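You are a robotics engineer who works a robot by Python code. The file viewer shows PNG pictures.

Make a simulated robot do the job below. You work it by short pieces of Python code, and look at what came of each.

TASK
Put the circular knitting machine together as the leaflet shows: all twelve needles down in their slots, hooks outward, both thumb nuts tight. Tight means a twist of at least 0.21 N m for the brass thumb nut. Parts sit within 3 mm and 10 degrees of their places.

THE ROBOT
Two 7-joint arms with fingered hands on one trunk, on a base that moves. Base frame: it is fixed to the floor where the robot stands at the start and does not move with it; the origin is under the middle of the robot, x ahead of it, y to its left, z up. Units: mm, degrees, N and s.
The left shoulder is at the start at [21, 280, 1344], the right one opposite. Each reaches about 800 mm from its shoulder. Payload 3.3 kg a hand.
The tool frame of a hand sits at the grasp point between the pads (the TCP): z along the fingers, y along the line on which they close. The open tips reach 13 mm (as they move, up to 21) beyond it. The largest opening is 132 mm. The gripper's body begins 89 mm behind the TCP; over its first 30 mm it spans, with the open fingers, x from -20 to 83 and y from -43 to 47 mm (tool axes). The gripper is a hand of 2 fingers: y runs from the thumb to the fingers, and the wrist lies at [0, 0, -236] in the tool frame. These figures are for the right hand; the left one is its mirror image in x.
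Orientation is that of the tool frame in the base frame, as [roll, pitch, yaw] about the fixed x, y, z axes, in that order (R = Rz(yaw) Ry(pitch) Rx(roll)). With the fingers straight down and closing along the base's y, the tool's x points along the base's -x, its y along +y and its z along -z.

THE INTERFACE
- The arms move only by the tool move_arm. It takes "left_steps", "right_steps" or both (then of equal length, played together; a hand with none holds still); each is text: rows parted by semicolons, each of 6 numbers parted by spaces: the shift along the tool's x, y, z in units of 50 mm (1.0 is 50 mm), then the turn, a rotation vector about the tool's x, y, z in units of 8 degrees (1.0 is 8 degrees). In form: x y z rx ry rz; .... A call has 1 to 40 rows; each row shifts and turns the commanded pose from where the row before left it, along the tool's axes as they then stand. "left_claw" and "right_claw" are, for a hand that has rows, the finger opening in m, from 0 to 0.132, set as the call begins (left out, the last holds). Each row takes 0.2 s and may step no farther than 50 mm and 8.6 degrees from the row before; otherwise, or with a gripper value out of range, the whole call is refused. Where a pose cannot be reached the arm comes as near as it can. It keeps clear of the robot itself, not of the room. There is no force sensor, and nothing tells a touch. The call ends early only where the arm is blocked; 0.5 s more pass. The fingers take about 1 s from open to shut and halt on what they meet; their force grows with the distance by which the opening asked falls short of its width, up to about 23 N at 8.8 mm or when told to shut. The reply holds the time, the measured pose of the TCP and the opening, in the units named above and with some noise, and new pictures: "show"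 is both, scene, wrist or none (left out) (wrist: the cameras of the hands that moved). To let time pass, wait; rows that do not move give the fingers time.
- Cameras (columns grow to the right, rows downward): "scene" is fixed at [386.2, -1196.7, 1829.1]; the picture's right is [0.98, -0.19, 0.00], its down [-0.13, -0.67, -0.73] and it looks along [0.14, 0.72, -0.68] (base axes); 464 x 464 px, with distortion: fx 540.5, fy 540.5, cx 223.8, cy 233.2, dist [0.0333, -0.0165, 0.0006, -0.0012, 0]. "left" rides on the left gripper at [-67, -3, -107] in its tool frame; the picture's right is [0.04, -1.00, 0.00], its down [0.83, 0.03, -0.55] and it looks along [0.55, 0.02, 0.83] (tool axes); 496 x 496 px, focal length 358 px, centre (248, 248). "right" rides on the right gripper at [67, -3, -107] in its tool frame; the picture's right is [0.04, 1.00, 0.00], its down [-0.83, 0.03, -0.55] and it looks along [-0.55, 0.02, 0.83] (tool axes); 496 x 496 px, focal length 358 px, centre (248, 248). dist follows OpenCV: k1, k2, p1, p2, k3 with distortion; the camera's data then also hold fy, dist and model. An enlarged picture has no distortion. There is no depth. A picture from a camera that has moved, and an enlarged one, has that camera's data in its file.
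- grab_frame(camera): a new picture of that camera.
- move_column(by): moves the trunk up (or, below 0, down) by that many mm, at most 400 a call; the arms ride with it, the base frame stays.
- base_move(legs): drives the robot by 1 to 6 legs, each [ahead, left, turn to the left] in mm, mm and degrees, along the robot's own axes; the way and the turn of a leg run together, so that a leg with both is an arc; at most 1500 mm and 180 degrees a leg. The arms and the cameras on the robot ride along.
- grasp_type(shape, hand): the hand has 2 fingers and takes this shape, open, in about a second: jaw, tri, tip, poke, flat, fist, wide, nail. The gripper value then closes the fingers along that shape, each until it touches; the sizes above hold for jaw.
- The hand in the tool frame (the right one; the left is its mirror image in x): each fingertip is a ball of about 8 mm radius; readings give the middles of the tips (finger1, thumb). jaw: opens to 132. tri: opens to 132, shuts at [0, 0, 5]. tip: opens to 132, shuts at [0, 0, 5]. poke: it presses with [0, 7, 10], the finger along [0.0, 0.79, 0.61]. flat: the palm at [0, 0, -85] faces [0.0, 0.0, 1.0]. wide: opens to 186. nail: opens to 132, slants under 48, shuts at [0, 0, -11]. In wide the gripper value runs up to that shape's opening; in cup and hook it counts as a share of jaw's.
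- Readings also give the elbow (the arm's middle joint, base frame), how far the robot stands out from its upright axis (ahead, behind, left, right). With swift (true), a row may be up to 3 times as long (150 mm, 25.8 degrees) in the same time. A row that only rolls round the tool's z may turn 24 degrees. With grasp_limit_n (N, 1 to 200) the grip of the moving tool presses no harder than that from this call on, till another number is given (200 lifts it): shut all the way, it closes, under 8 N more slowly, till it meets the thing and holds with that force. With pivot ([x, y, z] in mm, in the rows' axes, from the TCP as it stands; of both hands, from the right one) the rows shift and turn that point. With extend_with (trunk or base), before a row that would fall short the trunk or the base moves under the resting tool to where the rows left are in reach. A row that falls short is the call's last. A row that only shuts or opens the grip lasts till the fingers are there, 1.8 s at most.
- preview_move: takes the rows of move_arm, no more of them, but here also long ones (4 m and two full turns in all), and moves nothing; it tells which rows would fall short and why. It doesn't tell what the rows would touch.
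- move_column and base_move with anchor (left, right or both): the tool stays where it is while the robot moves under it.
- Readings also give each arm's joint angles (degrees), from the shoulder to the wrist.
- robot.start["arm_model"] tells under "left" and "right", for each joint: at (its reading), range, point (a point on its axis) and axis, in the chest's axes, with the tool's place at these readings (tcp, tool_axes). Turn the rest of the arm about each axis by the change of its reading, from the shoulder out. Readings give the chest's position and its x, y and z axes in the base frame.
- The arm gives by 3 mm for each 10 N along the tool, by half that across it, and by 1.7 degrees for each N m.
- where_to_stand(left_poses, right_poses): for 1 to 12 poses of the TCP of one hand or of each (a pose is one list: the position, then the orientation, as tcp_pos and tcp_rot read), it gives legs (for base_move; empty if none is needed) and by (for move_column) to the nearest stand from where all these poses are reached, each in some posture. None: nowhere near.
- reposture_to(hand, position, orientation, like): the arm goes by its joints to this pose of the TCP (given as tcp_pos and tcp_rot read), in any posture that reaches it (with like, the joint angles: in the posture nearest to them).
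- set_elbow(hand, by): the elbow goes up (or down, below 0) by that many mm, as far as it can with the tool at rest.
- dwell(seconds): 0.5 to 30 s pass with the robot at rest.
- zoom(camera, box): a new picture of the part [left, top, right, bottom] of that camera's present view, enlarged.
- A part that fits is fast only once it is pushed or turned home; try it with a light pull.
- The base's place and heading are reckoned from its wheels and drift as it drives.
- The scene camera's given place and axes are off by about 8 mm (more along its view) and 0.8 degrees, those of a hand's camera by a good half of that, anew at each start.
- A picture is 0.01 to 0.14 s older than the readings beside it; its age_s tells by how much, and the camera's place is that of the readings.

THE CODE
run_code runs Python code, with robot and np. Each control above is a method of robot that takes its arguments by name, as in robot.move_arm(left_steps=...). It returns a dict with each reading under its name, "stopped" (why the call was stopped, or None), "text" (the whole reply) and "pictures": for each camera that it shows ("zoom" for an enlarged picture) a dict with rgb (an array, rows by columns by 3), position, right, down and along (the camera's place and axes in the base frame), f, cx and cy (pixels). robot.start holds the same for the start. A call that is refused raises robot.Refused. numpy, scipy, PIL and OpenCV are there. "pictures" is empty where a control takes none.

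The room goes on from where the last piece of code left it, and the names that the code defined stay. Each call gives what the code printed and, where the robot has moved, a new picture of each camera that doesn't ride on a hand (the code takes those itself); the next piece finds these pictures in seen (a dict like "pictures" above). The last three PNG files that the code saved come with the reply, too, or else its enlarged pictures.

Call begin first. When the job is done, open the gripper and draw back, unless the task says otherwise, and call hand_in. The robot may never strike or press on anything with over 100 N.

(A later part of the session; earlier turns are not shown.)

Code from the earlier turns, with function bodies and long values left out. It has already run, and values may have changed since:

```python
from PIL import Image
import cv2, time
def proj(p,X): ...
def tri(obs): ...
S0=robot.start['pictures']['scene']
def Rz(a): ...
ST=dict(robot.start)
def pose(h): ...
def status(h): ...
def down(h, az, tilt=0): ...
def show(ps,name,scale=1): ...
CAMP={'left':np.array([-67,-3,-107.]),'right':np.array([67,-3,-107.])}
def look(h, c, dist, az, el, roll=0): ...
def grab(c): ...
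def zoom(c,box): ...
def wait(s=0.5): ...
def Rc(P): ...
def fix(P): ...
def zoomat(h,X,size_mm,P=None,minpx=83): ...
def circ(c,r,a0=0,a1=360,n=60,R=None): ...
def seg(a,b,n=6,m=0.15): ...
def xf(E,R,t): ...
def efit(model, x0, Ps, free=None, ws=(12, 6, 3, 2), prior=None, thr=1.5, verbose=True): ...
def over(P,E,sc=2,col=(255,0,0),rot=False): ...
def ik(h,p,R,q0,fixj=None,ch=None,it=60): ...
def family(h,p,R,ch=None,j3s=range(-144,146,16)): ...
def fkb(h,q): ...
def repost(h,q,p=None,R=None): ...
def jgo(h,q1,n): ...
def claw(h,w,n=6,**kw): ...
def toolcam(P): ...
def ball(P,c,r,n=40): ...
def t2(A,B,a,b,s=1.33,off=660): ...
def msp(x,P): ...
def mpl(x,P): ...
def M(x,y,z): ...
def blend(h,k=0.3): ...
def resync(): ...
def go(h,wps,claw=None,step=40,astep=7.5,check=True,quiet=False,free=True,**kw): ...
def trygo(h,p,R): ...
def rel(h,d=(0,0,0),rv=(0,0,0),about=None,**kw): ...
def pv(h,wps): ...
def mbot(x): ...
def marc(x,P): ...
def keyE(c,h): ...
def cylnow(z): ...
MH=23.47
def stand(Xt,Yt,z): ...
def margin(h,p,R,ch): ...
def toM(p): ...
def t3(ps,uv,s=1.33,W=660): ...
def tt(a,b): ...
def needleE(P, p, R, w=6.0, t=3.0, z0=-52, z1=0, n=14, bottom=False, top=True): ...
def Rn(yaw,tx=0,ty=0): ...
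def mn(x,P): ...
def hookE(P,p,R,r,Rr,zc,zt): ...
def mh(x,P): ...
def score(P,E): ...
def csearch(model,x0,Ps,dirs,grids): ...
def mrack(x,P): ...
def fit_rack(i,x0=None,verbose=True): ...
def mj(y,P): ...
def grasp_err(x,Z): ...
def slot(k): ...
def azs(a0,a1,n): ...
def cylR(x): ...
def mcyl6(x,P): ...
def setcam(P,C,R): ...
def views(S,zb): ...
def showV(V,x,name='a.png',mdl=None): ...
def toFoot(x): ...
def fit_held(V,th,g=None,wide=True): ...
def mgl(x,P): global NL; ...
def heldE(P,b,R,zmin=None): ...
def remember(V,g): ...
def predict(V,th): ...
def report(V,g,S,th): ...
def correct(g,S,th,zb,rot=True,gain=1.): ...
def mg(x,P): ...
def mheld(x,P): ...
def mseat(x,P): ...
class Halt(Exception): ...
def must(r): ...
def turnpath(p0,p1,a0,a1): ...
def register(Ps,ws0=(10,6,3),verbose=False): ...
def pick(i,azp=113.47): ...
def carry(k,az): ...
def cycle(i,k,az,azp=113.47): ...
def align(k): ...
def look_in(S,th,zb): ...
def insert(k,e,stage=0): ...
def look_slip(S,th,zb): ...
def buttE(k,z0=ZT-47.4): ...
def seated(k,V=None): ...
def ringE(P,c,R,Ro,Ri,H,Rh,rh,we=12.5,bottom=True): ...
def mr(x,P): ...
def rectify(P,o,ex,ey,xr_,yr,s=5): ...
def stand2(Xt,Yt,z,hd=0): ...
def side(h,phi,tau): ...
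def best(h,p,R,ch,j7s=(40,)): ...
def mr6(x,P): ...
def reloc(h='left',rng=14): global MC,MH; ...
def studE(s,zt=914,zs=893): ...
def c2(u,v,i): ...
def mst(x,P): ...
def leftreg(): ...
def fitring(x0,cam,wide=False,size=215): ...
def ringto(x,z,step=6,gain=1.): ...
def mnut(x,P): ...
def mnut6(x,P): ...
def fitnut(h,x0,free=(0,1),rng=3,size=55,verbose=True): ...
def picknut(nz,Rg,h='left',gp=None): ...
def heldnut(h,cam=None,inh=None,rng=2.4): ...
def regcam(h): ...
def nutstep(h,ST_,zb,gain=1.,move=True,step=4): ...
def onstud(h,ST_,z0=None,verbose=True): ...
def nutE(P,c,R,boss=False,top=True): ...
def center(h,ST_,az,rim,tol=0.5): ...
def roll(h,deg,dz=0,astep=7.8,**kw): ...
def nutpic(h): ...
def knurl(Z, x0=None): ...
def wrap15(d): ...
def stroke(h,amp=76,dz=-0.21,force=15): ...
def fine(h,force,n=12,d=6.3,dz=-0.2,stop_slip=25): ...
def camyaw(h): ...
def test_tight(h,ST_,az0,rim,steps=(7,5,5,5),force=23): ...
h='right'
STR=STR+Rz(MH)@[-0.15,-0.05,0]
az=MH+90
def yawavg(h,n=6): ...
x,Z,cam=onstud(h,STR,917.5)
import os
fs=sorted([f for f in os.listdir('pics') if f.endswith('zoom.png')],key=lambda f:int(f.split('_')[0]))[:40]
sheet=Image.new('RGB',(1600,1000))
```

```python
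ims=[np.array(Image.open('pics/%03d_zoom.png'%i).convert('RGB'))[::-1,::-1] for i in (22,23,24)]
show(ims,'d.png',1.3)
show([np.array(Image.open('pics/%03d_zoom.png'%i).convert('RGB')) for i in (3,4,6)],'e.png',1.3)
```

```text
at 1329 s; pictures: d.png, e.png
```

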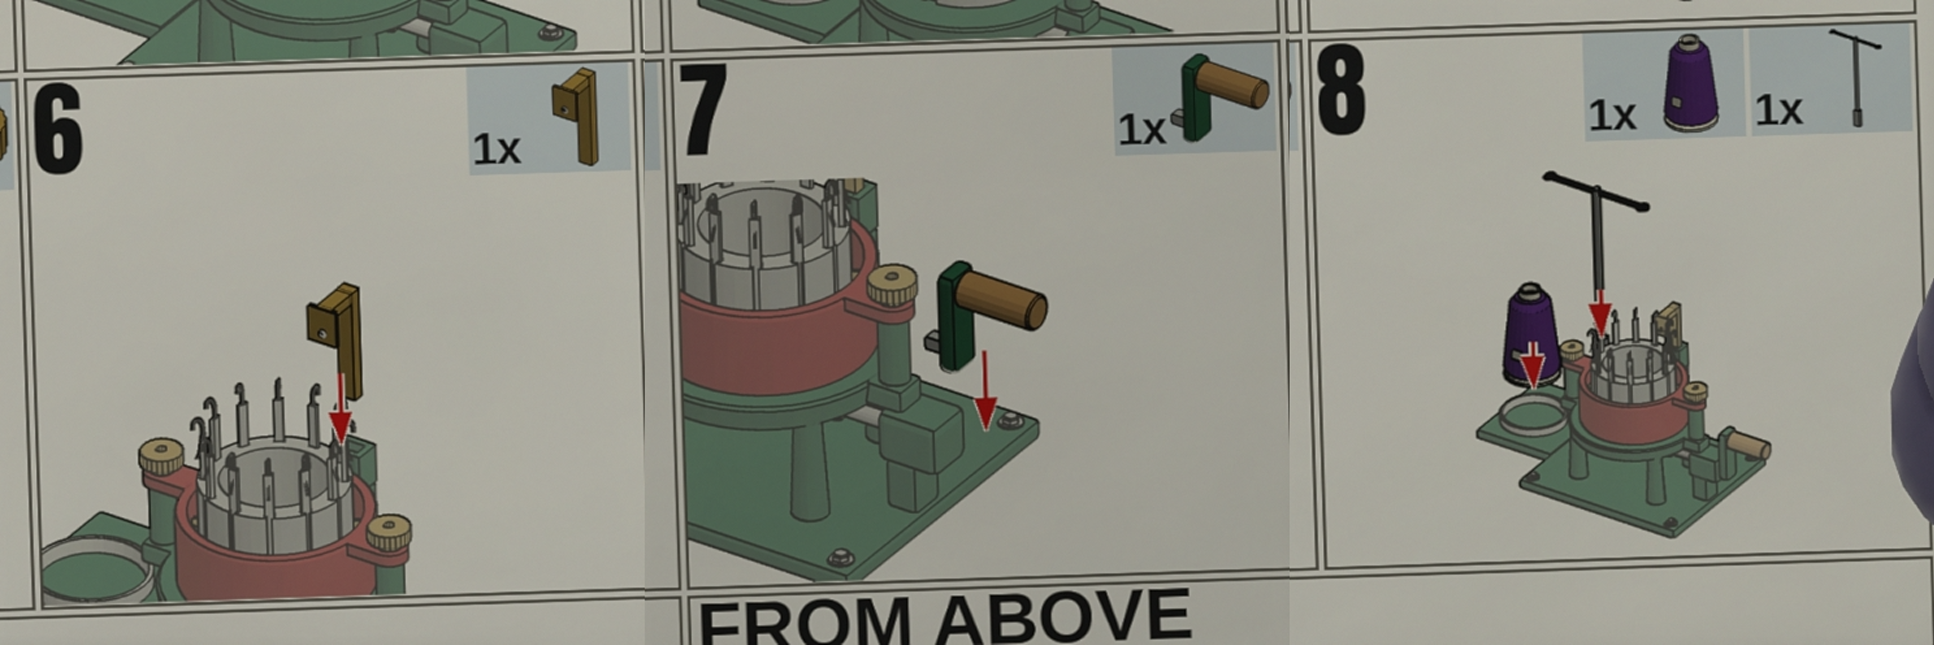

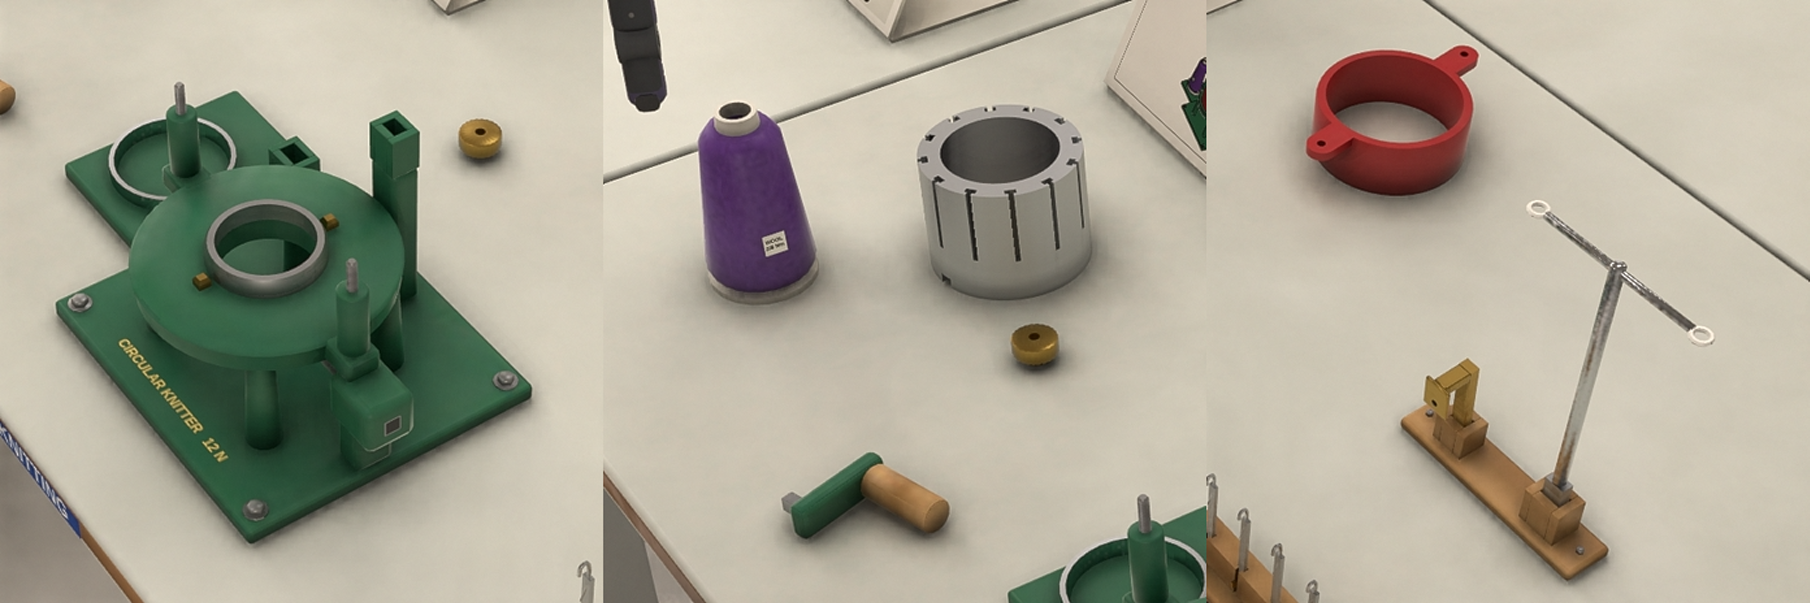

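```python
h='right';resync()
FS=M(88,0,900);VS=[]
for a_,el in ((90,60),(140,62),(30,60)):
    p,R=look(h,M(70,0,905),262,MH+a_,el);print(toM(p))
    r=go(h,[(p,R)],quiet=True)
    if r is None: continue
    wait();cam=regcam(h);Z=setcam(zoomat(h,FS,55),cam['position'],Rc(cam));VS.append(Z)
print(status(h))
ex,ey=Rz(MH)[:,0],Rz(MH)[:,1]
show([rectify(Z,M(0,0,900),ex,ey,(68,108),(-20,20),12) for Z in VS],'a.png')
show(VS,'b.png')
```

```text
[  72.8   -70.85 1020.82]
[ 122.94  -40.77 1023.22]
[  10.04  -37.85 1020.82]
right t=1336.6 pos=[541.2, -220.0, 1021.6] rot=[-179.7, -3.5, -126.9] open=35.4 j=[108.5, 12.7, -110.2, 107.2, -70.8, 15.4, 73.1] stop=None
at 1337 s; pictures: scene, a.png, b.png
```

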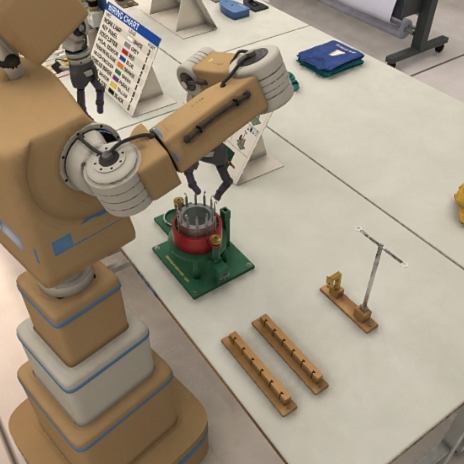

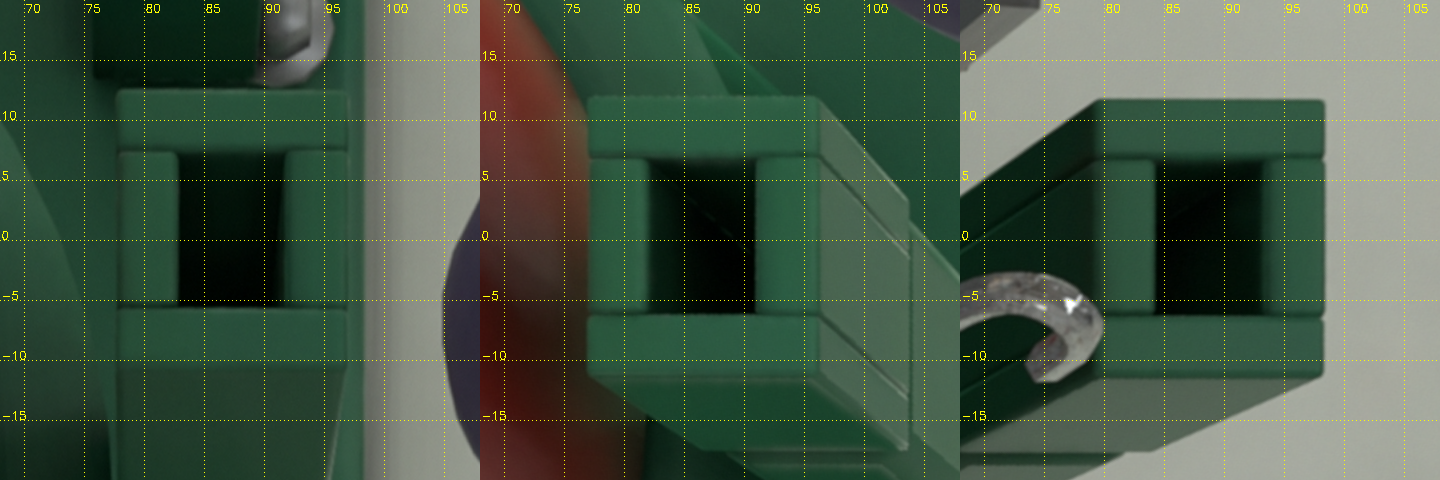

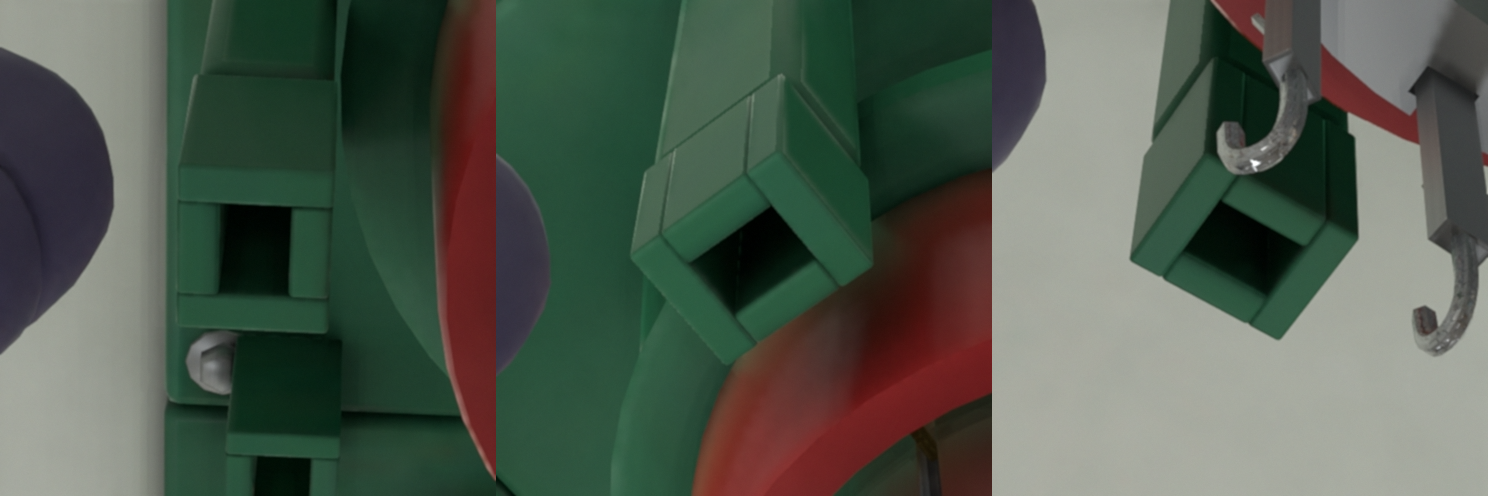

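```python
def rectE(a,b,z=0,n=6):
    c=[(-a,-b,z),(a,-b,z),(a,b,z),(-a,b,z)];return np.vstack([seg(c[i],c[(i+1)%4],n) for i in range(4)])
def msock(x,P):
    # x: Xt,Yt,z,yaw,a,b,wall
    E=np.vstack([rectE(x[4],x[5]),rectE(x[4]+x[6],x[5]+x[6])]);return xf(E,Rz(MH+x[3]),M(x[0],x[1],x[2]))
xs=np.array([87.3,0,902,0,4.5,6.5,5])
xs=csearch(msock,xs,VS,np.eye(7)[:3],[np.arange(-1,1.1,.5)]*2+[np.arange(-2,3.1,.5)])
xs=efit(msock,xs,VS,ws=(6,4,3));XFS=xs.copy()
show([over(Z,msock(xs,Z),1) for Z in VS],'a.png')
```

```text
fit [ 87.31  -0.5  902.5   -0.7    4.36   6.39   5.15] med 0.57 inl 0.74
at 1337 s; pictures: a.png
```

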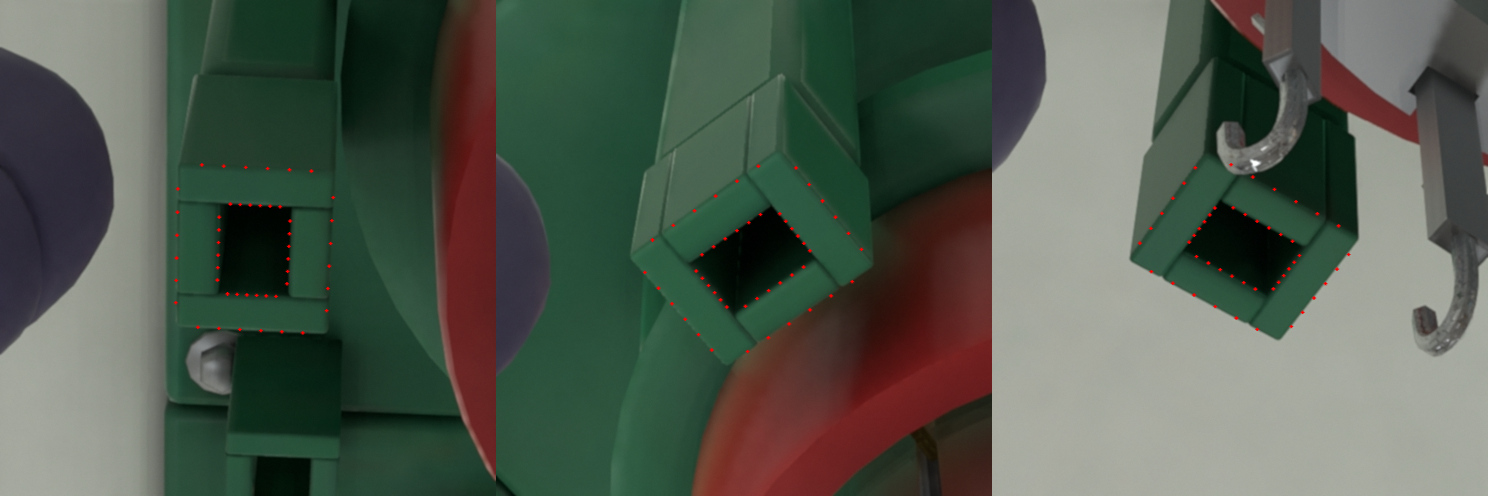

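```python
p,R=M(40,-200,1040),down(h,MH+180,-15)
print(pv(h,[(M(20,-120,1050),down(h,MH+90)),(p,R)]))
must(go(h,[(M(20,-120,1050),down(h,MH+90)),(p,R)]));wait()
print(ST['right_elbow'],toM(ST['right_elbow']))
u=proj(S0,p+R@[0,0,-120])[0];Zs=zoom('scene',[u[0]-90,u[1]-90,u[0]+90,u[1]+90])
print(status('left'),toM(pose('left')[0]))
show([Zs,grab(h)],'a.png',1.5)
```

```text
(20, 'every row is in reach\n')
right t=1341.6 pos=[633.5, -357.8, 1040.1] rot=[179.9, -14.8, 23.2] open=35.4 j=[124.3, 43.6, -127.3, 137.5, -66.3, -7.6, -82.5] stop=None err [-0.08  0.47  0.1 ] [-0.17  0.15  0.06]
[621.1, -558.5, 1425.7] [ -50.09 -379.25 1425.7 ]
left t=1342.1 pos=[299.5, 99.5, 1073.3] rot=[179.9, -5.1, -29.0] open=37.0 j=[109.8, 48.9, -95.8, 132.7, -83.0, 13.4, 22.5] stop=None [ -87.55  352.17 1073.3 ]
at 1342 s; pictures: scene, a.png
```

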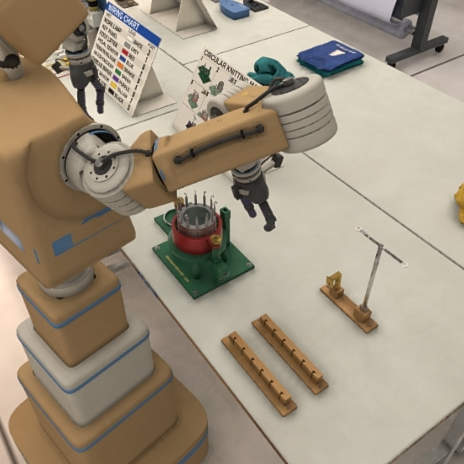

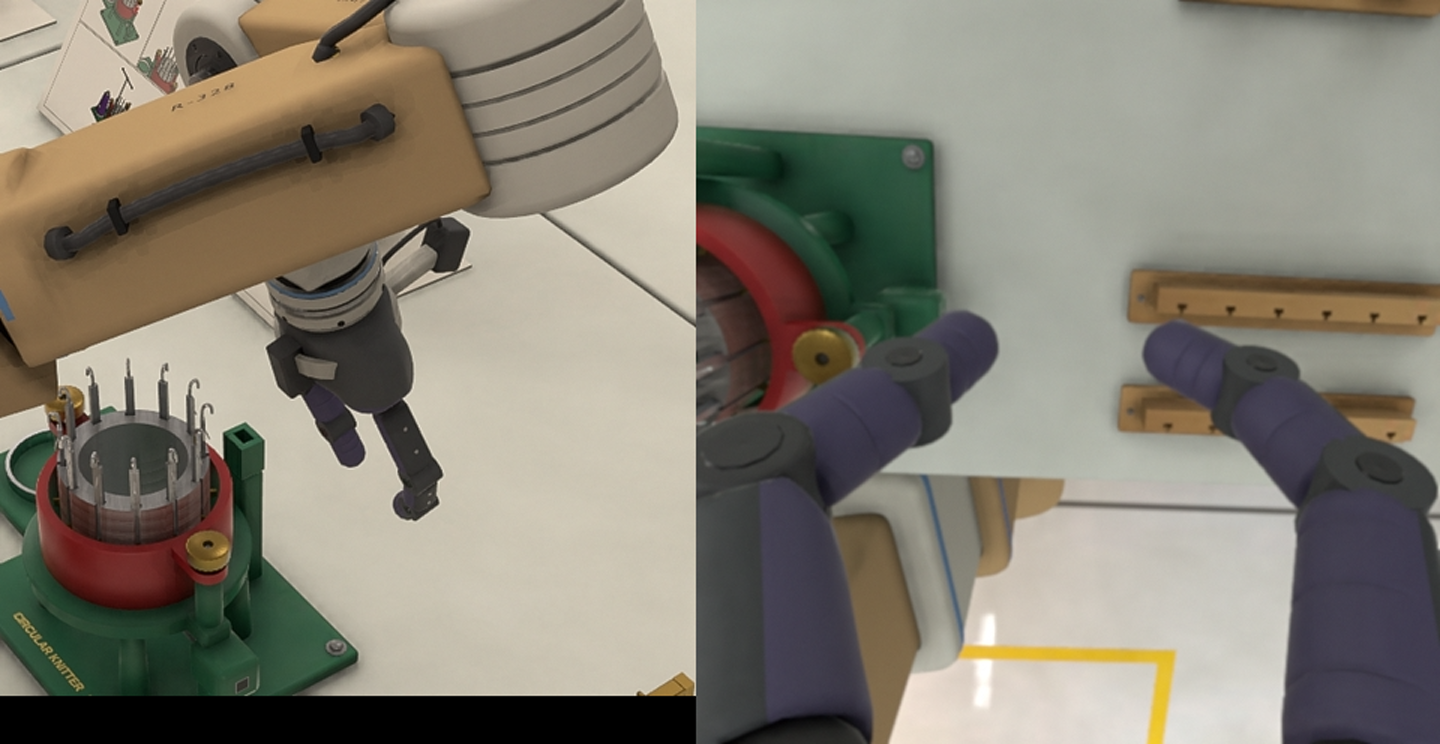

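```python
Rf=down(h,MH+180,-18)
for Yt in (-150,-80,0):
  for hd in (0,12,22):
    for z in (1230,1310):
        ch=stand2(-322,Yt,z,hd)
        ms=[best(h,p,Rf,ch,(-80,))[0] for p in (M(233,-297,830),M(233,-297,900),M(87,0,935),M(87,0,1010))]
        print(Yt,hd,z,np.round(ms))
print({k:v for k,v in ST.items() if 'base' in k or 'chest' in k})
```

```text
-150 0 1230 [ 12.  13. -99. -99.]
-150 0 1310 [ -1.  12. -99. -99.]
-150 12 1230 [ 29.  28. -99. -99.]
-150 12 1310 [ 29.  29. -99. -99.]
-150 22 1230 [ 40.  35. -10. -10.]
-150 22 1310 [ 41.  40. -10. -10.]
-80 0 1230 [ 23.  22. -99. -99.]
-80 0 1310 [ 14.  23. -99. -99.]
-80 12 1230 [36. 38. -7. -7.]
-80 12 1310 [38. 36. -6. -7.]
-80 22 1230 [42. 33.  4.  4.]
-80 22 1310 [49. 43.  3.  4.]
0 0 1230 [31. 33. -5. -4.]
0 0 1310 [23. 31. -2. -5.]
0 12 1230 [47. 38.  8.  9.]
0 12 1310 [44. 48.  8.  8.]
0 22 1230 [43. 30. 12. 13.]
0 22 1310 [47. 45. 12. 12.]
{'chest position': [191.6, -287.8, 1307.8], 'chest axes': [[0.8385, 0.5448, -0.009], [-0.5448, 0.8386, 0.0], [0.0075, 0.0049, 1.0]]}
at 1342 s; pictures: none, as the robot has not moved
```

```python
ch=(np.array(ST['chest position']),np.array(ST['chest axes']))
print([np.round(best(h,p,Rf,ch,(-80,))[0]) for p in (M(233,-297,830),M(233,-297,900),M(87,0,935),M(87,0,1010))])
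FD=M(225,-297,815);VF=[];VFw=[]
for a_,el,dist in ((0,40,300),(-45,40,260),(-90,45,260)):
    p,R=look(h,FD,dist,MH+a_,el);print(a_,toM(p),toM(p+R@[0,0,-236]),np.round(best(h,p,R,ch,(80,130))[0]))
```

```text
[np.float64(35.0), np.float64(43.0), np.float64(12.0), np.float64(10.0)]
0 [  89.68 -300.64  923.99] [  22.65 -300.64 1150.28] 30.0
-45 [ 149.05 -224.94  898.32] [ 101.65 -177.55 1124.6 ] 32.0
-90 [ 222.25 -200.    907.12] [ 222.25 -152.95 1138.39] -99
at 1342 s; pictures: none, as the robot has not moved
```

```python
p,R=look(h,FD,300,MH,40)
must(go(h,[(M(50,-230,1030),down(h,MH+90)),(M(70,-270,1000),down(h,MH,10)),(p,R)]));wait()
P=grab(h);VFw.append(fix(P));VF.append(zoomat(h,FD,95,P))
p,R=look(h,FD,250,MH-40,38)
must(go(h,[(p,R)]));wait()
P=grab(h);VFw.append(fix(P));VF.append(zoomat(h,FD,95,P))
show(VFw,'a.png');show([Z['rgb'][::-1,::-1] for Z in VF],'b.png',1.5)
```

```text
right t=1348.4 pos=[719.2, -433.8, 924.8] rot=[-179.9, 16.4, -156.8] open=35.4 j=[96.1, 64.7, -122.6, 114.5, -54.2, -22.4, 54.3] stop=None err [ 0.42 -2.47  0.81] [-0.13  0.05  0.06]
right t=1350.5 pos=[744.7, -346.8, 888.2] rot=[-180.0, 18.5, 162.9] open=35.4 j=[85.4, 34.0, -116.3, 88.8, -65.9, -21.5, 106.0] stop=None err [-1.05  1.54 -0.27] [-0.    0.   -0.21]
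at 1351 s; pictures: scene, a.png, b.png
```

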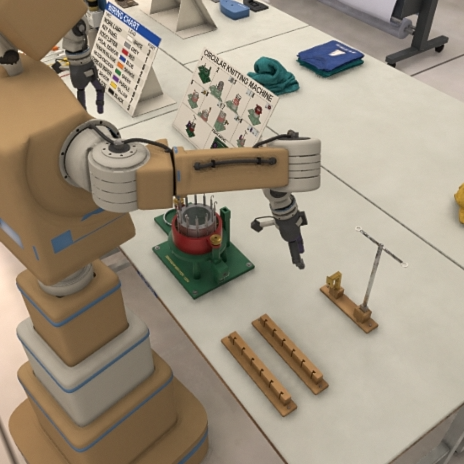

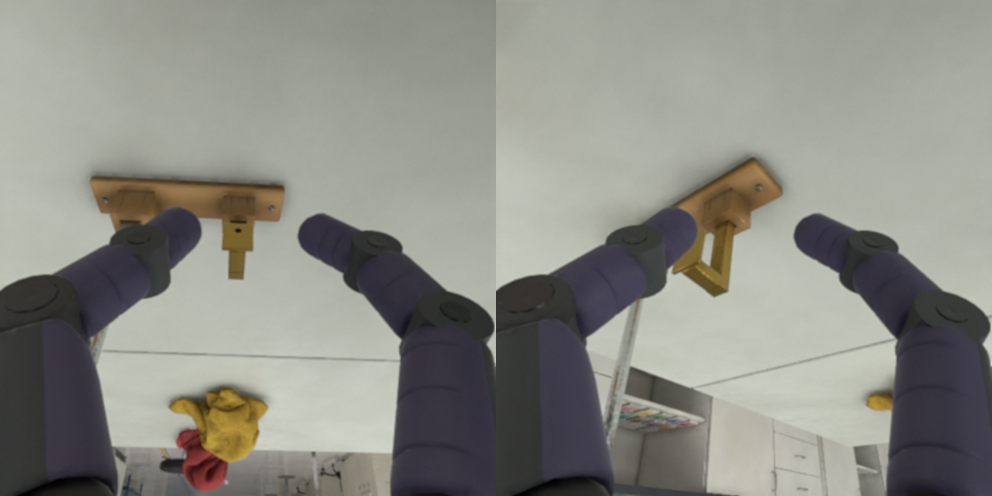

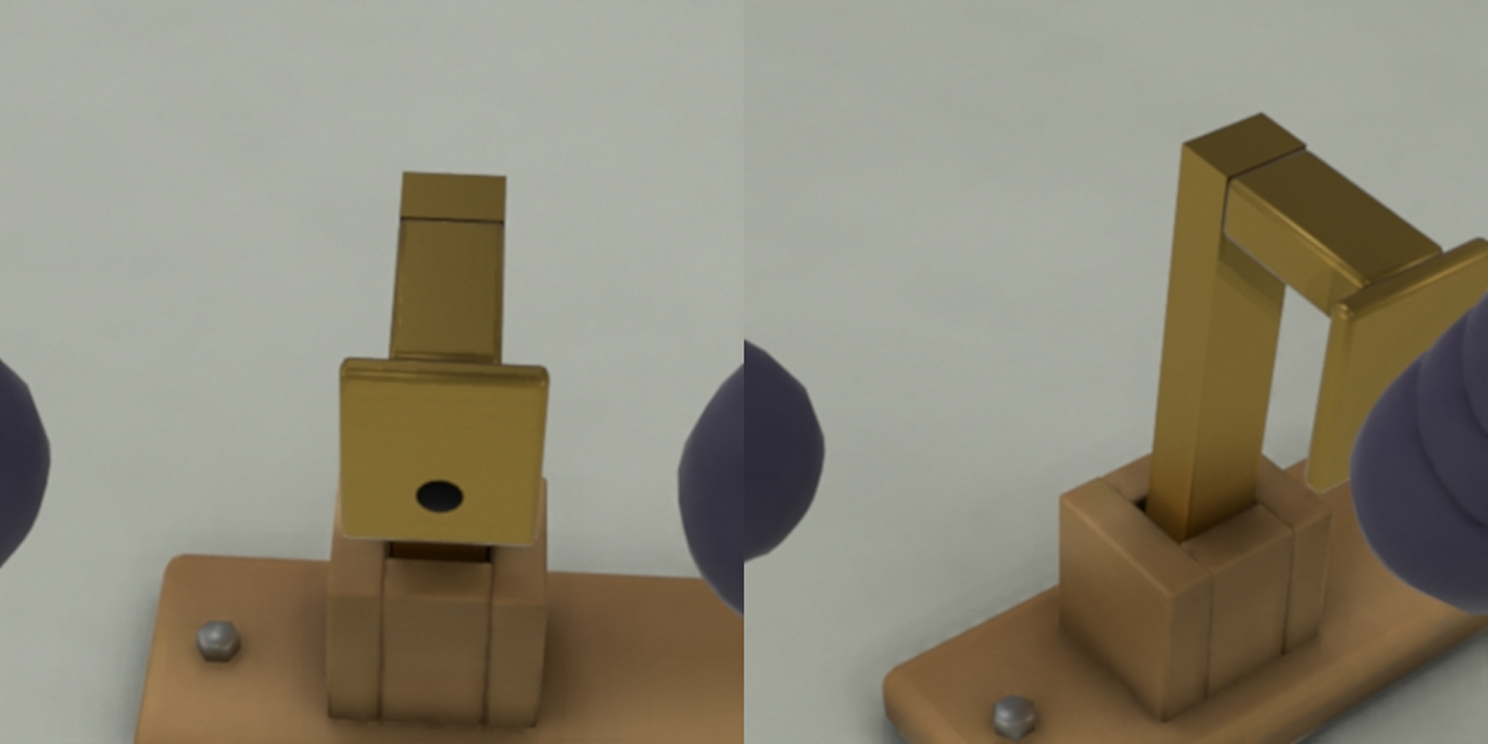

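```python
def uv(u,v,off=0,sc=1.5): return (496-(u-off)/sc,496-v/sc)
pairs={'back L':((403,172),(1184,146)),'back R':((507,176),(1261,113)),'seam L':((401,217),(1229,179)),'seam R':((505,221),(1305,146)),'plate top L':((341,370),(1343,313)),'plate bot L':((343,536),(1322,492)),'holder top L':((328,595),(1172,597)),'holder bot L':((330,716),(1164,718)),'screw':((218,638),(1014,714))}
for k,(a,b) in pairs.items():
    X,r=tri([(VF[0],*uv(*a)),(VF[1],*uv(*b,744))]);print(k,toM(X),r)
```

```text
back L [ 218.03 -300.52  851.  ] [0.45 0.45]
back R [ 218.41 -312.58  850.91] [0.32 0.32]
seam L [ 210.07 -300.66  850.48] [0.38 0.38]
seam R [ 210.41 -312.46  850.35] [0.3 0.3]
plate top L [ 185.16 -295.46  848.56] [0.24 0.24]
plate bot L [ 185.6  -295.65  823.53] [0.41 0.41]
holder top L [ 206.75 -292.44  792.38] [0.46 0.46]
holder bot L [ 207.32 -292.65  768.81] [0.33 0.33]
screw [ 219.33 -276.21  769.99] [0.55 0.55]
at 1351 s; pictures: none, as the robot has not moved
```

```python
MT=M(215,-400,1000);VM=[];VMw=[]
for a_,el in ((-38,35),(0,35)):
    p,R=look(h,MT,300,MH+a_,el);print(toM(p),np.round(best(h,p,R,ch,(80,130))[0]))
    r=go(h,[(M(110,-250,1000),None),(p,R)] if a_<0 else [(p,R)],claw=90)
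    if r is None: continue
    wait();P=grab(h);VMw.append(fix(P));VM.append(zoomat(h,MT,200,P))
show(VMw,'a.png');show([Z['rgb'][::-1,::-1] for Z in VM],'b.png',1.5)
```

```text
[  99.05 -314.02 1096.79] 11.0
right t=1353.2 pos=[731.6, -440.2, 1096.2] rot=[179.9, 21.6, 165.2] open=86.7 j=[132.7, 51.4, -130.3, 123.9, -80.2, -2.2, 112.9] stop=None err [-1.05 -0.24 -0.59] [ 0.06 -0.12  0.12]
[  70.7  -403.64 1096.79] -99
NOT MOVED: right hand would fall short: row 6 (row 6: joint 3, 5 at its end (1 is at the shoulder); short by 14.0 mm and 6.0 degrees; another posture of the arm reaches the last pose; with extend_with the robot looks for a place from which the rows are in reach)
at 1354 s; pictures: scene, a.png, b.png
```

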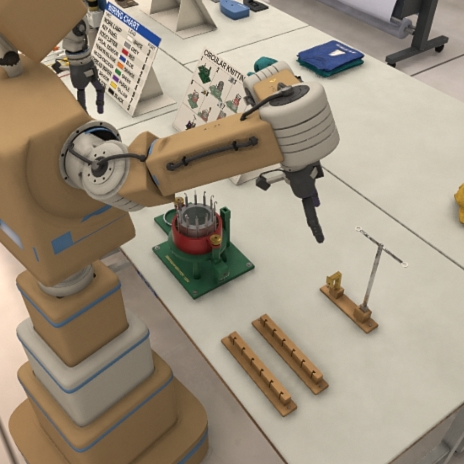

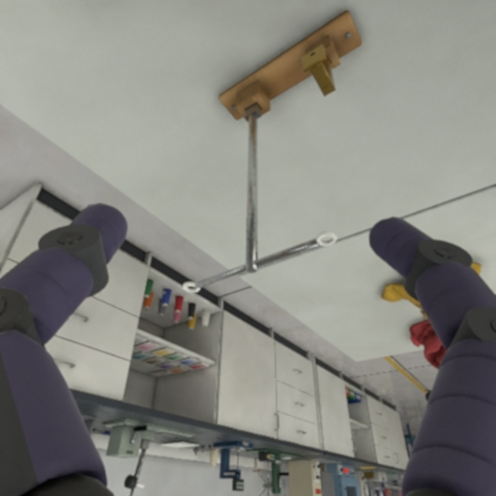

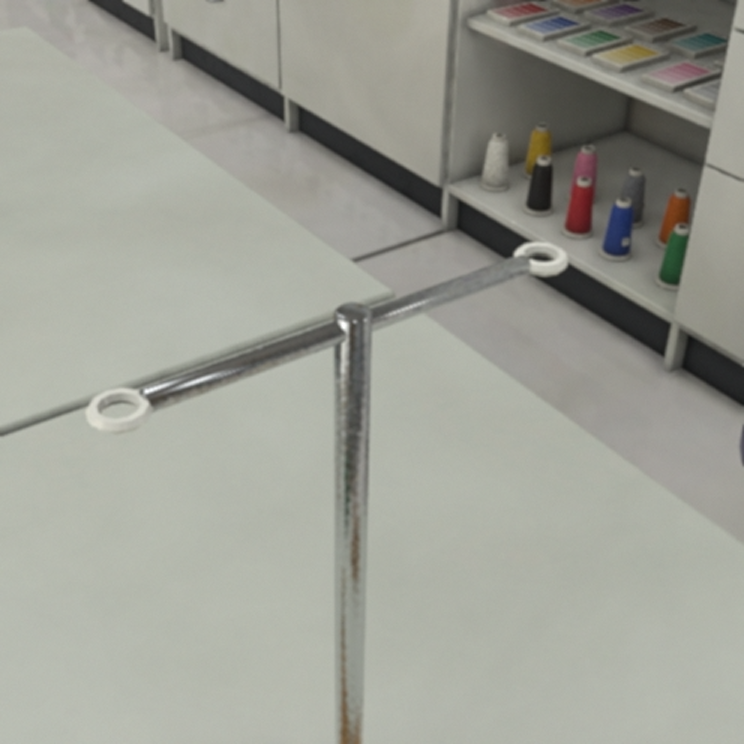

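```python
p,R=look(h,M(215,-400,930),300,MH-3,22);print(toM(p),np.round(best(h,p,R,ch,(80,130))[0]))
must(go(h,[(p,R)]));wait();P=grab(h);VMw.append(fix(P));VM.append(zoomat(h,MT,200,P))
show(VMw,'a.png',1.5);show([Z['rgb'][::-1,::-1] for Z in VM],'b.png',1.5)
```

```text
[  52.65 -395.13  991.84] 13.0
right t=1355.9 pos=[721.2, -531.3, 991.9] rot=[179.7, 34.5, -160.0] open=86.7 j=[114.5, 106.5, -128.3, 132.1, -51.2, -34.1, 26.0] stop=None err [-0.63  1.47  0.06] [0.23 0.08 0.05]
at 1356 s; pictures: scene, a.png, b.png
```

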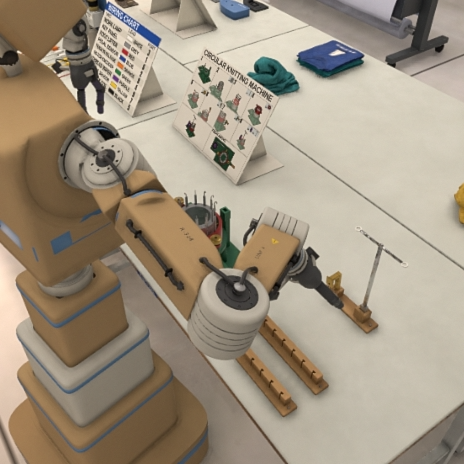

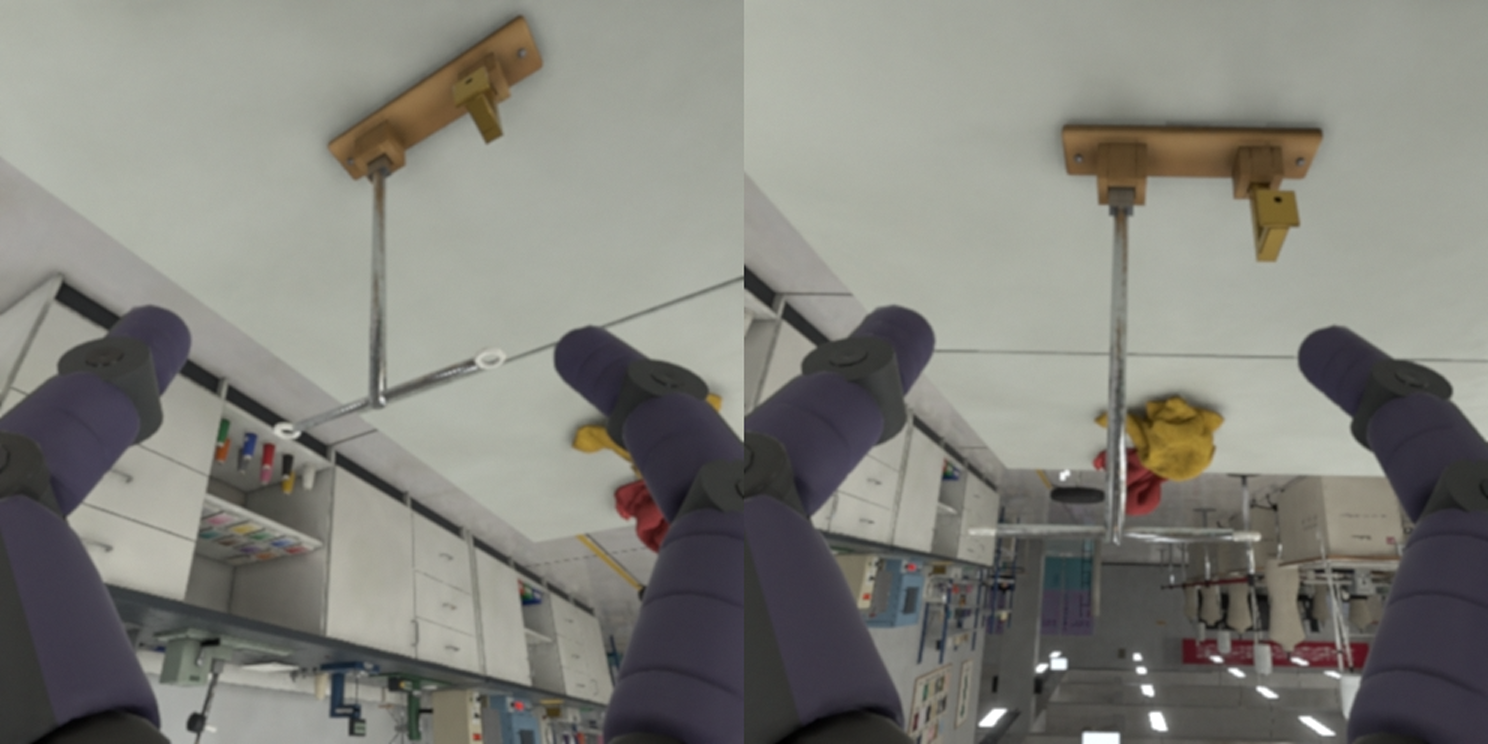

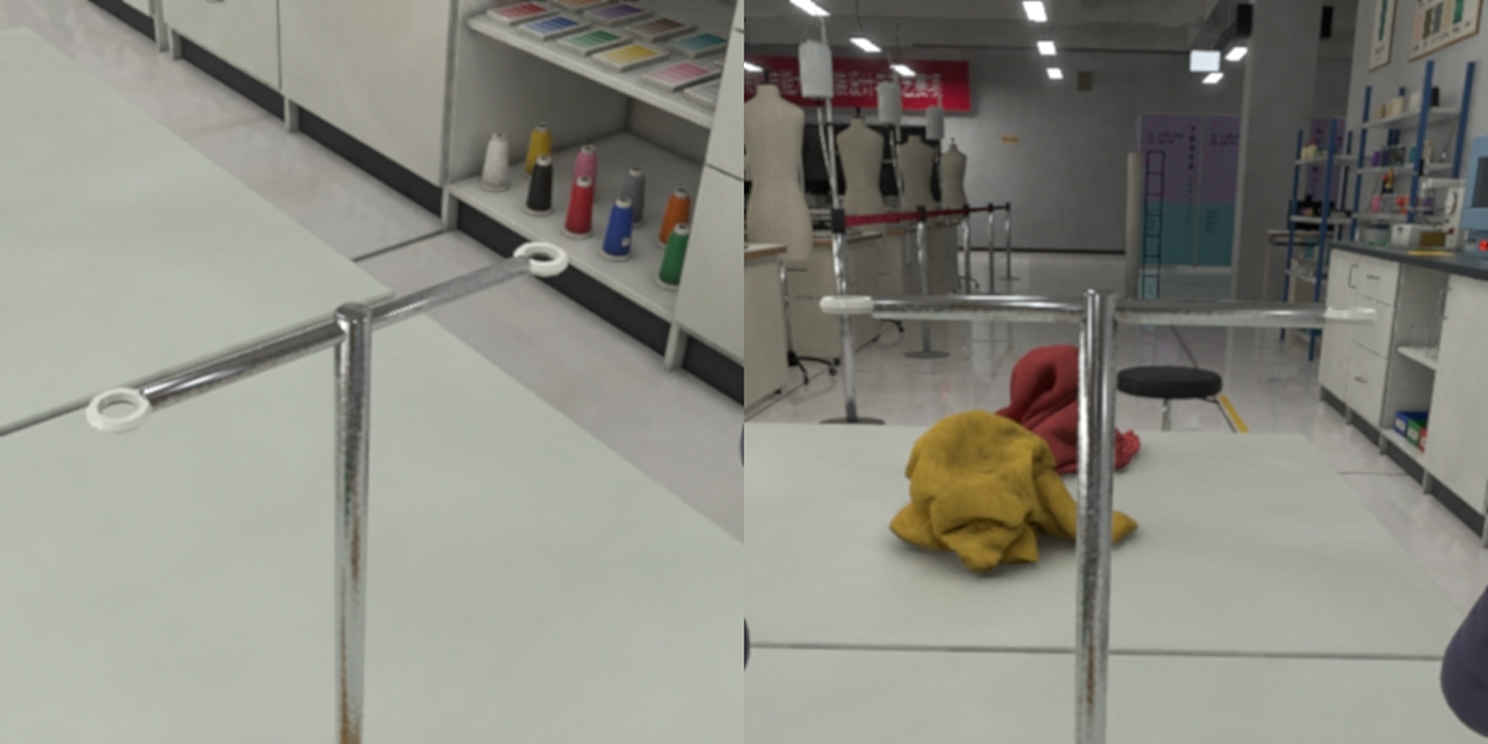

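```python
for k,(a,b) in {'ring L':((118,408),(846,304)),'ring R':((541,258),(1351,314)),'top':((353,310),(1100,292))}.items():
    X,r=tri([(VM[0],*uv(*a)),(VM[1],*uv(*b,744))]);print(k,toM(X),r)
X,r=tri([(VMw[0],380/1.5,170/1.5),(VMw[1],(1121-744)/1.5,208/1.5)]);print('foot top',toM(X),r)
# box-based edge model with visibility
def boxE(lo,hi,C,n=5,skip=()):
    lo=np.array(lo,float);hi=np.array(hi,float);out=[];B=[lo,hi]
    vis=lambda ax,s:(C[ax]>hi[ax]) if s else (C[ax]<lo[ax])
    for ax in range(3):
        j,k=(ax+1)%3,(ax+2)%3
        for sj in (0,1):
            for sk in (0,1):
                a=lo.copy();a[j]=B[sj][j];a[k]=B[sk][k];b=a.copy();b[ax]=hi[ax];E=seg(a,b,max(3,int((hi[ax]-lo[ax])/n)),0.12)
                if not(vis(j,sj) or vis(k,sk)): E[:,0]=np.nan
                out.append(E)
    return np.vstack(out)
def occl(E,C,boxes,eps=0.25):
    X=E[:,:3];d=C-X;hid=np.zeros(len(X),bool)
    with np.errstate(all='ignore'):
        for lo,hi in boxes:
            t1=(np.array(lo)+eps-X)/d;t2=(np.array(hi)-eps-X)/d;tn=np.minimum(t1,t2).max(1);tf=np.maximum(t1,t2).min(1);hid|=(tn<tf)&(tf>0)&(tn<1)
    E=E.copy();E[hid,0]=np.nan;return E
def fingermask(P,E,op=None):
    # hide points that lie behind the purple/grey fingers (by colour: purple)
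    E=E.copy();v=~np.isnan(E[:,0]);u=proj(P,np.nan_to_num(E[:,:3]))
    if 'fm' not in P:
        a=cv2.GaussianBlur(P['rgb'],(0,0),2).astype(int);m=((a[...,2]-a[...,1]>7)&(a[...,2]-a[...,0]>0)).astype(np.uint8);P['fm']=cv2.dilate(m,np.ones((13,13),np.uint8))
    H=P['fm'].shape[0];ui=np.clip(u.astype(int),0,H-1);E[P['fm'][ui[:,1],ui[:,0]]>0,0]=np.nan;return E
FL=82.;FP=dict(px=29.,pw=11.,pt=-2.,pb=-27.5,pth=3.,aw=6.,ah=8.)
def feedboxes(D=None):
    D=FP if D is None else D
    return [((-4,-6,-FL),(4,6,0)),((-D['px']+D['pth'],-D['aw'],-D['ah']),(-4,D['aw'],0)),((-D['px'],-D['pw'],D['pb']),(-D['px']+D['pth'],D['pw'],D['pt']))]
FEEDHOLD=True
def mfeed(x,P,D=None):
    # x: top of the shank (3), yaw, tx, ty
    R=Rn(x[3],x[4],x[5]);C=R.T@(P['position']-x[:3]);B=feedboxes(D)
    E=np.vstack([boxE(*b,C,n=3.5) for b in B]);E=occl(E,C,B)
    if FEEDHOLD: E[E[:,2]<FEEDZ,0]=np.nan
    return fingermask(P,xf(E,R,x[:3]))
FEEDZ=-52
xfd=efit(mfeed,np.r_[M(214.2,-306.5,851),MH,0,0],VF,ws=(5,4,3));print(toM(xfd[:3]),xfd[3]-MH)
ks=list(FP)
mf2=lambda x,P:mfeed(x[:6],P,dict(zip(ks,x[6:])))
show([over(Z,mfeed(xfd,Z),1.5,rot=True) for Z in VF],'a.png')
```

```text
ring L [ 217.1  -328.6  1015.87] [0.15 0.15]
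ring R [ 217.52 -461.64 1015.55] [0.67 0.67]
top [ 217.48 -395.24 1020.06] [0.2 0.2]
foot top [ 215.56 -394.48  813.02] [1.45 1.45]
fit [ 836.77 -387.38  850.38   22.95    0.32   -0.3 ] med 0.57 inl 0.40
[ 215.44 -306.54  850.38] -0.1618448928306151
at 1356 s; pictures: a.png
```

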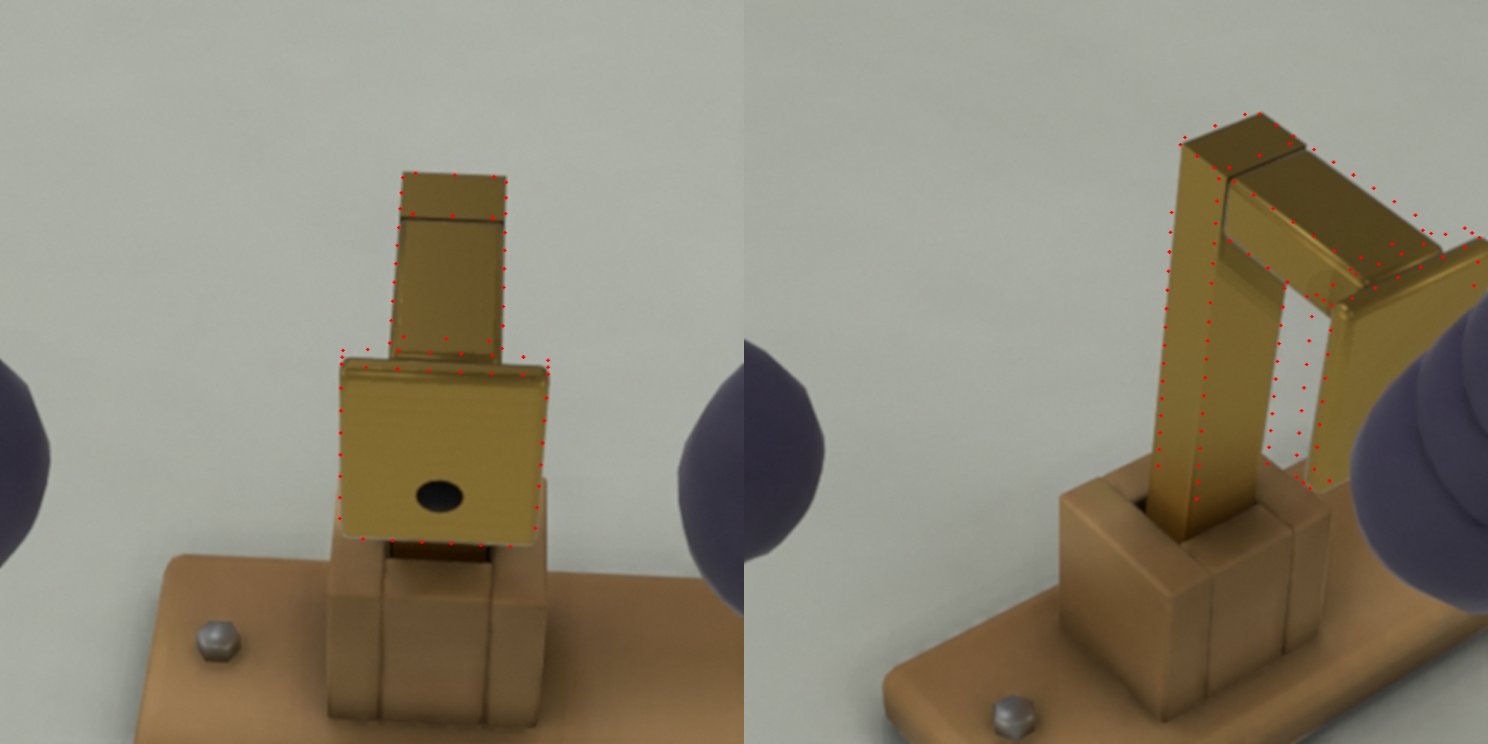

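```python
def mf2(x,P):
    D=dict(zip(ks,x[6:]));R=Rn(x[3],x[4],x[5]);C=R.T@(P['position']-x[:3]);B=feedboxes(D)
    E=np.vstack([boxE2(*b,C,c) for b,c in zip(B,((3,4,20),(6,4,3),(1,6,7)))]);E=occl(E,C,B)
    if FEEDHOLD: E[E[:,2]<FEEDZ,0]=np.nan
    return fingermask(P,xf(E,R,x[:3]))
def boxE2(lo,hi,C,cnt):
    lo=np.array(lo,float);hi=np.array(hi,float);out=[];B=[lo,hi]
    vis=lambda ax,s:(C[ax]>hi[ax]) if s else (C[ax]<lo[ax])
    for ax in range(3):
        j,k=(ax+1)%3,(ax+2)%3
        for sj in (0,1):
            for sk in (0,1):
                a=lo.copy();a[j]=B[sj][j];a[k]=B[sk][k];b=a.copy();b[ax]=hi[ax];E=seg(a,b,cnt[ax],0.5 if cnt[ax]==1 else min(.2,1.5/(hi[ax]-lo[ax])))
                if not(vis(j,sj) or vis(k,sk)): E[:,0]=np.nan
                out.append(E)
    return np.vstack(out)
x0=np.r_[M(214.2,-306.5,850.8),MH,0,-1.8,29.5,11,-1,-26.5,2.5,6,8]
x=efit(mf2,x0,VF,ws=(6,4,3,2));print(toM(x[:3]),x[3]-MH,dict(zip(ks,np.round(x[6:],2))))
show([over(Z,mf2(x,Z),1.5,rot=True) for Z in VF],'a.png')
```

```text
fit [ 835.5  -387.84  850.64   23.33    0.7    -2.94   29.62   11.      0.07  -25.8     2.09    5.95    8.  ] med 0.22 inl 0.75
[ 214.1  -306.46  850.64] 0.21361128194389778 {'px': np.float64(29.62), 'pw': np.float64(11.0), 'pt': np.float64(0.07), 'pb': np.float64(-25.8), 'pth': np.float64(2.09), 'aw': np.float64(5.95), 'ah': np.float64(8.0)}
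at 1356 s; pictures: a.png
```

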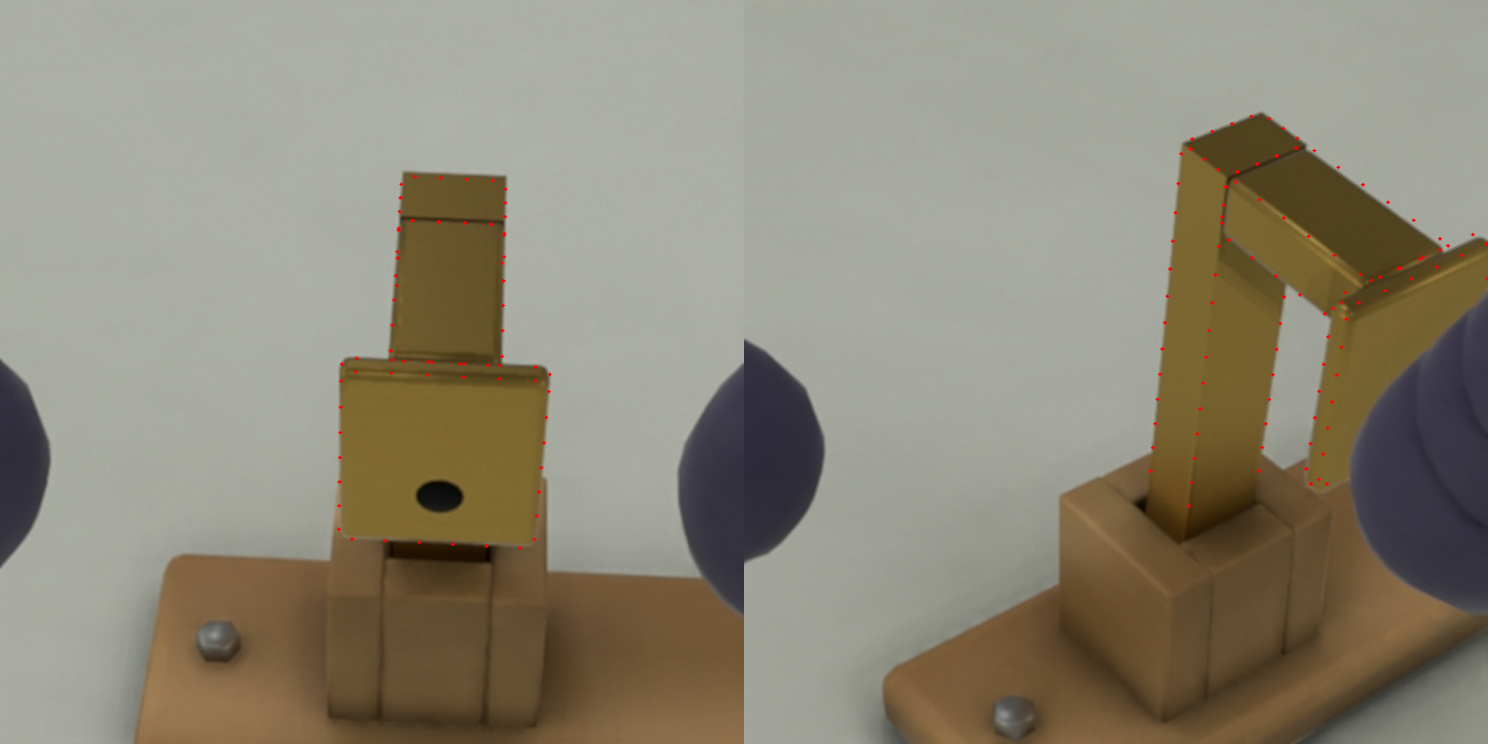

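```python
FP=dict(px=29.7,pw=11.,pt=0.,pb=-25.9,pth=2.05,aw=5.95,ah=8.)
mfeed=lambda x,P:mf2(np.r_[x,[FP[k] for k in ks]],P)
xfd=x[:6].copy()
def handviz(h,Z,p=None,R=None,sc=1.5):
    if p is None: p,R=pose(h)
    a=cv2.resize(Z['rgb'],None,fx=sc,fy=sc,interpolation=cv2.INTER_CUBIC)
    for z in (0,-89,-138,-180,-236):
        E=circ([0,0,z],40 if z else 8,n=40);U=proj(Z,E[:,:3]@R.T+p)
        for u in U: cv2.circle(a,(int(u[0]*sc),int(u[1]*sc)),1,(255,0,0),-1)
    u=proj(Z,p+R@CAMP[h])[0];cv2.circle(a,(int(u[0]*sc),int(u[1]*sc)),4,(0,255,0),-1)
    return a
must(go(h,[(M(110,-300,900),down(h,MH,30))],claw=30));wait()
p,R=pose(h);u=proj(S0,p+R@[0,0,-90])[0];Zs=zoom('scene',[u[0]-70,u[1]-70,u[0]+70,u[1]+70])
show([handviz(h,Zs),cv2.resize(grab(h)['rgb'],None,fx=1.4,fy=1.4)],'a.png')
```

```text
right t=1358.4 pos=[739.4, -423.8, 901.0] rot=[-179.9, 30.2, -156.7] open=30.6 j=[85.1, 68.3, -123.7, 116.0, -31.3, -40.2, 40.6] stop=None err [ 2.18 -1.04  1.  ] [-0.   -0.22  0.13]
at 1359 s; pictures: scene, a.png
```

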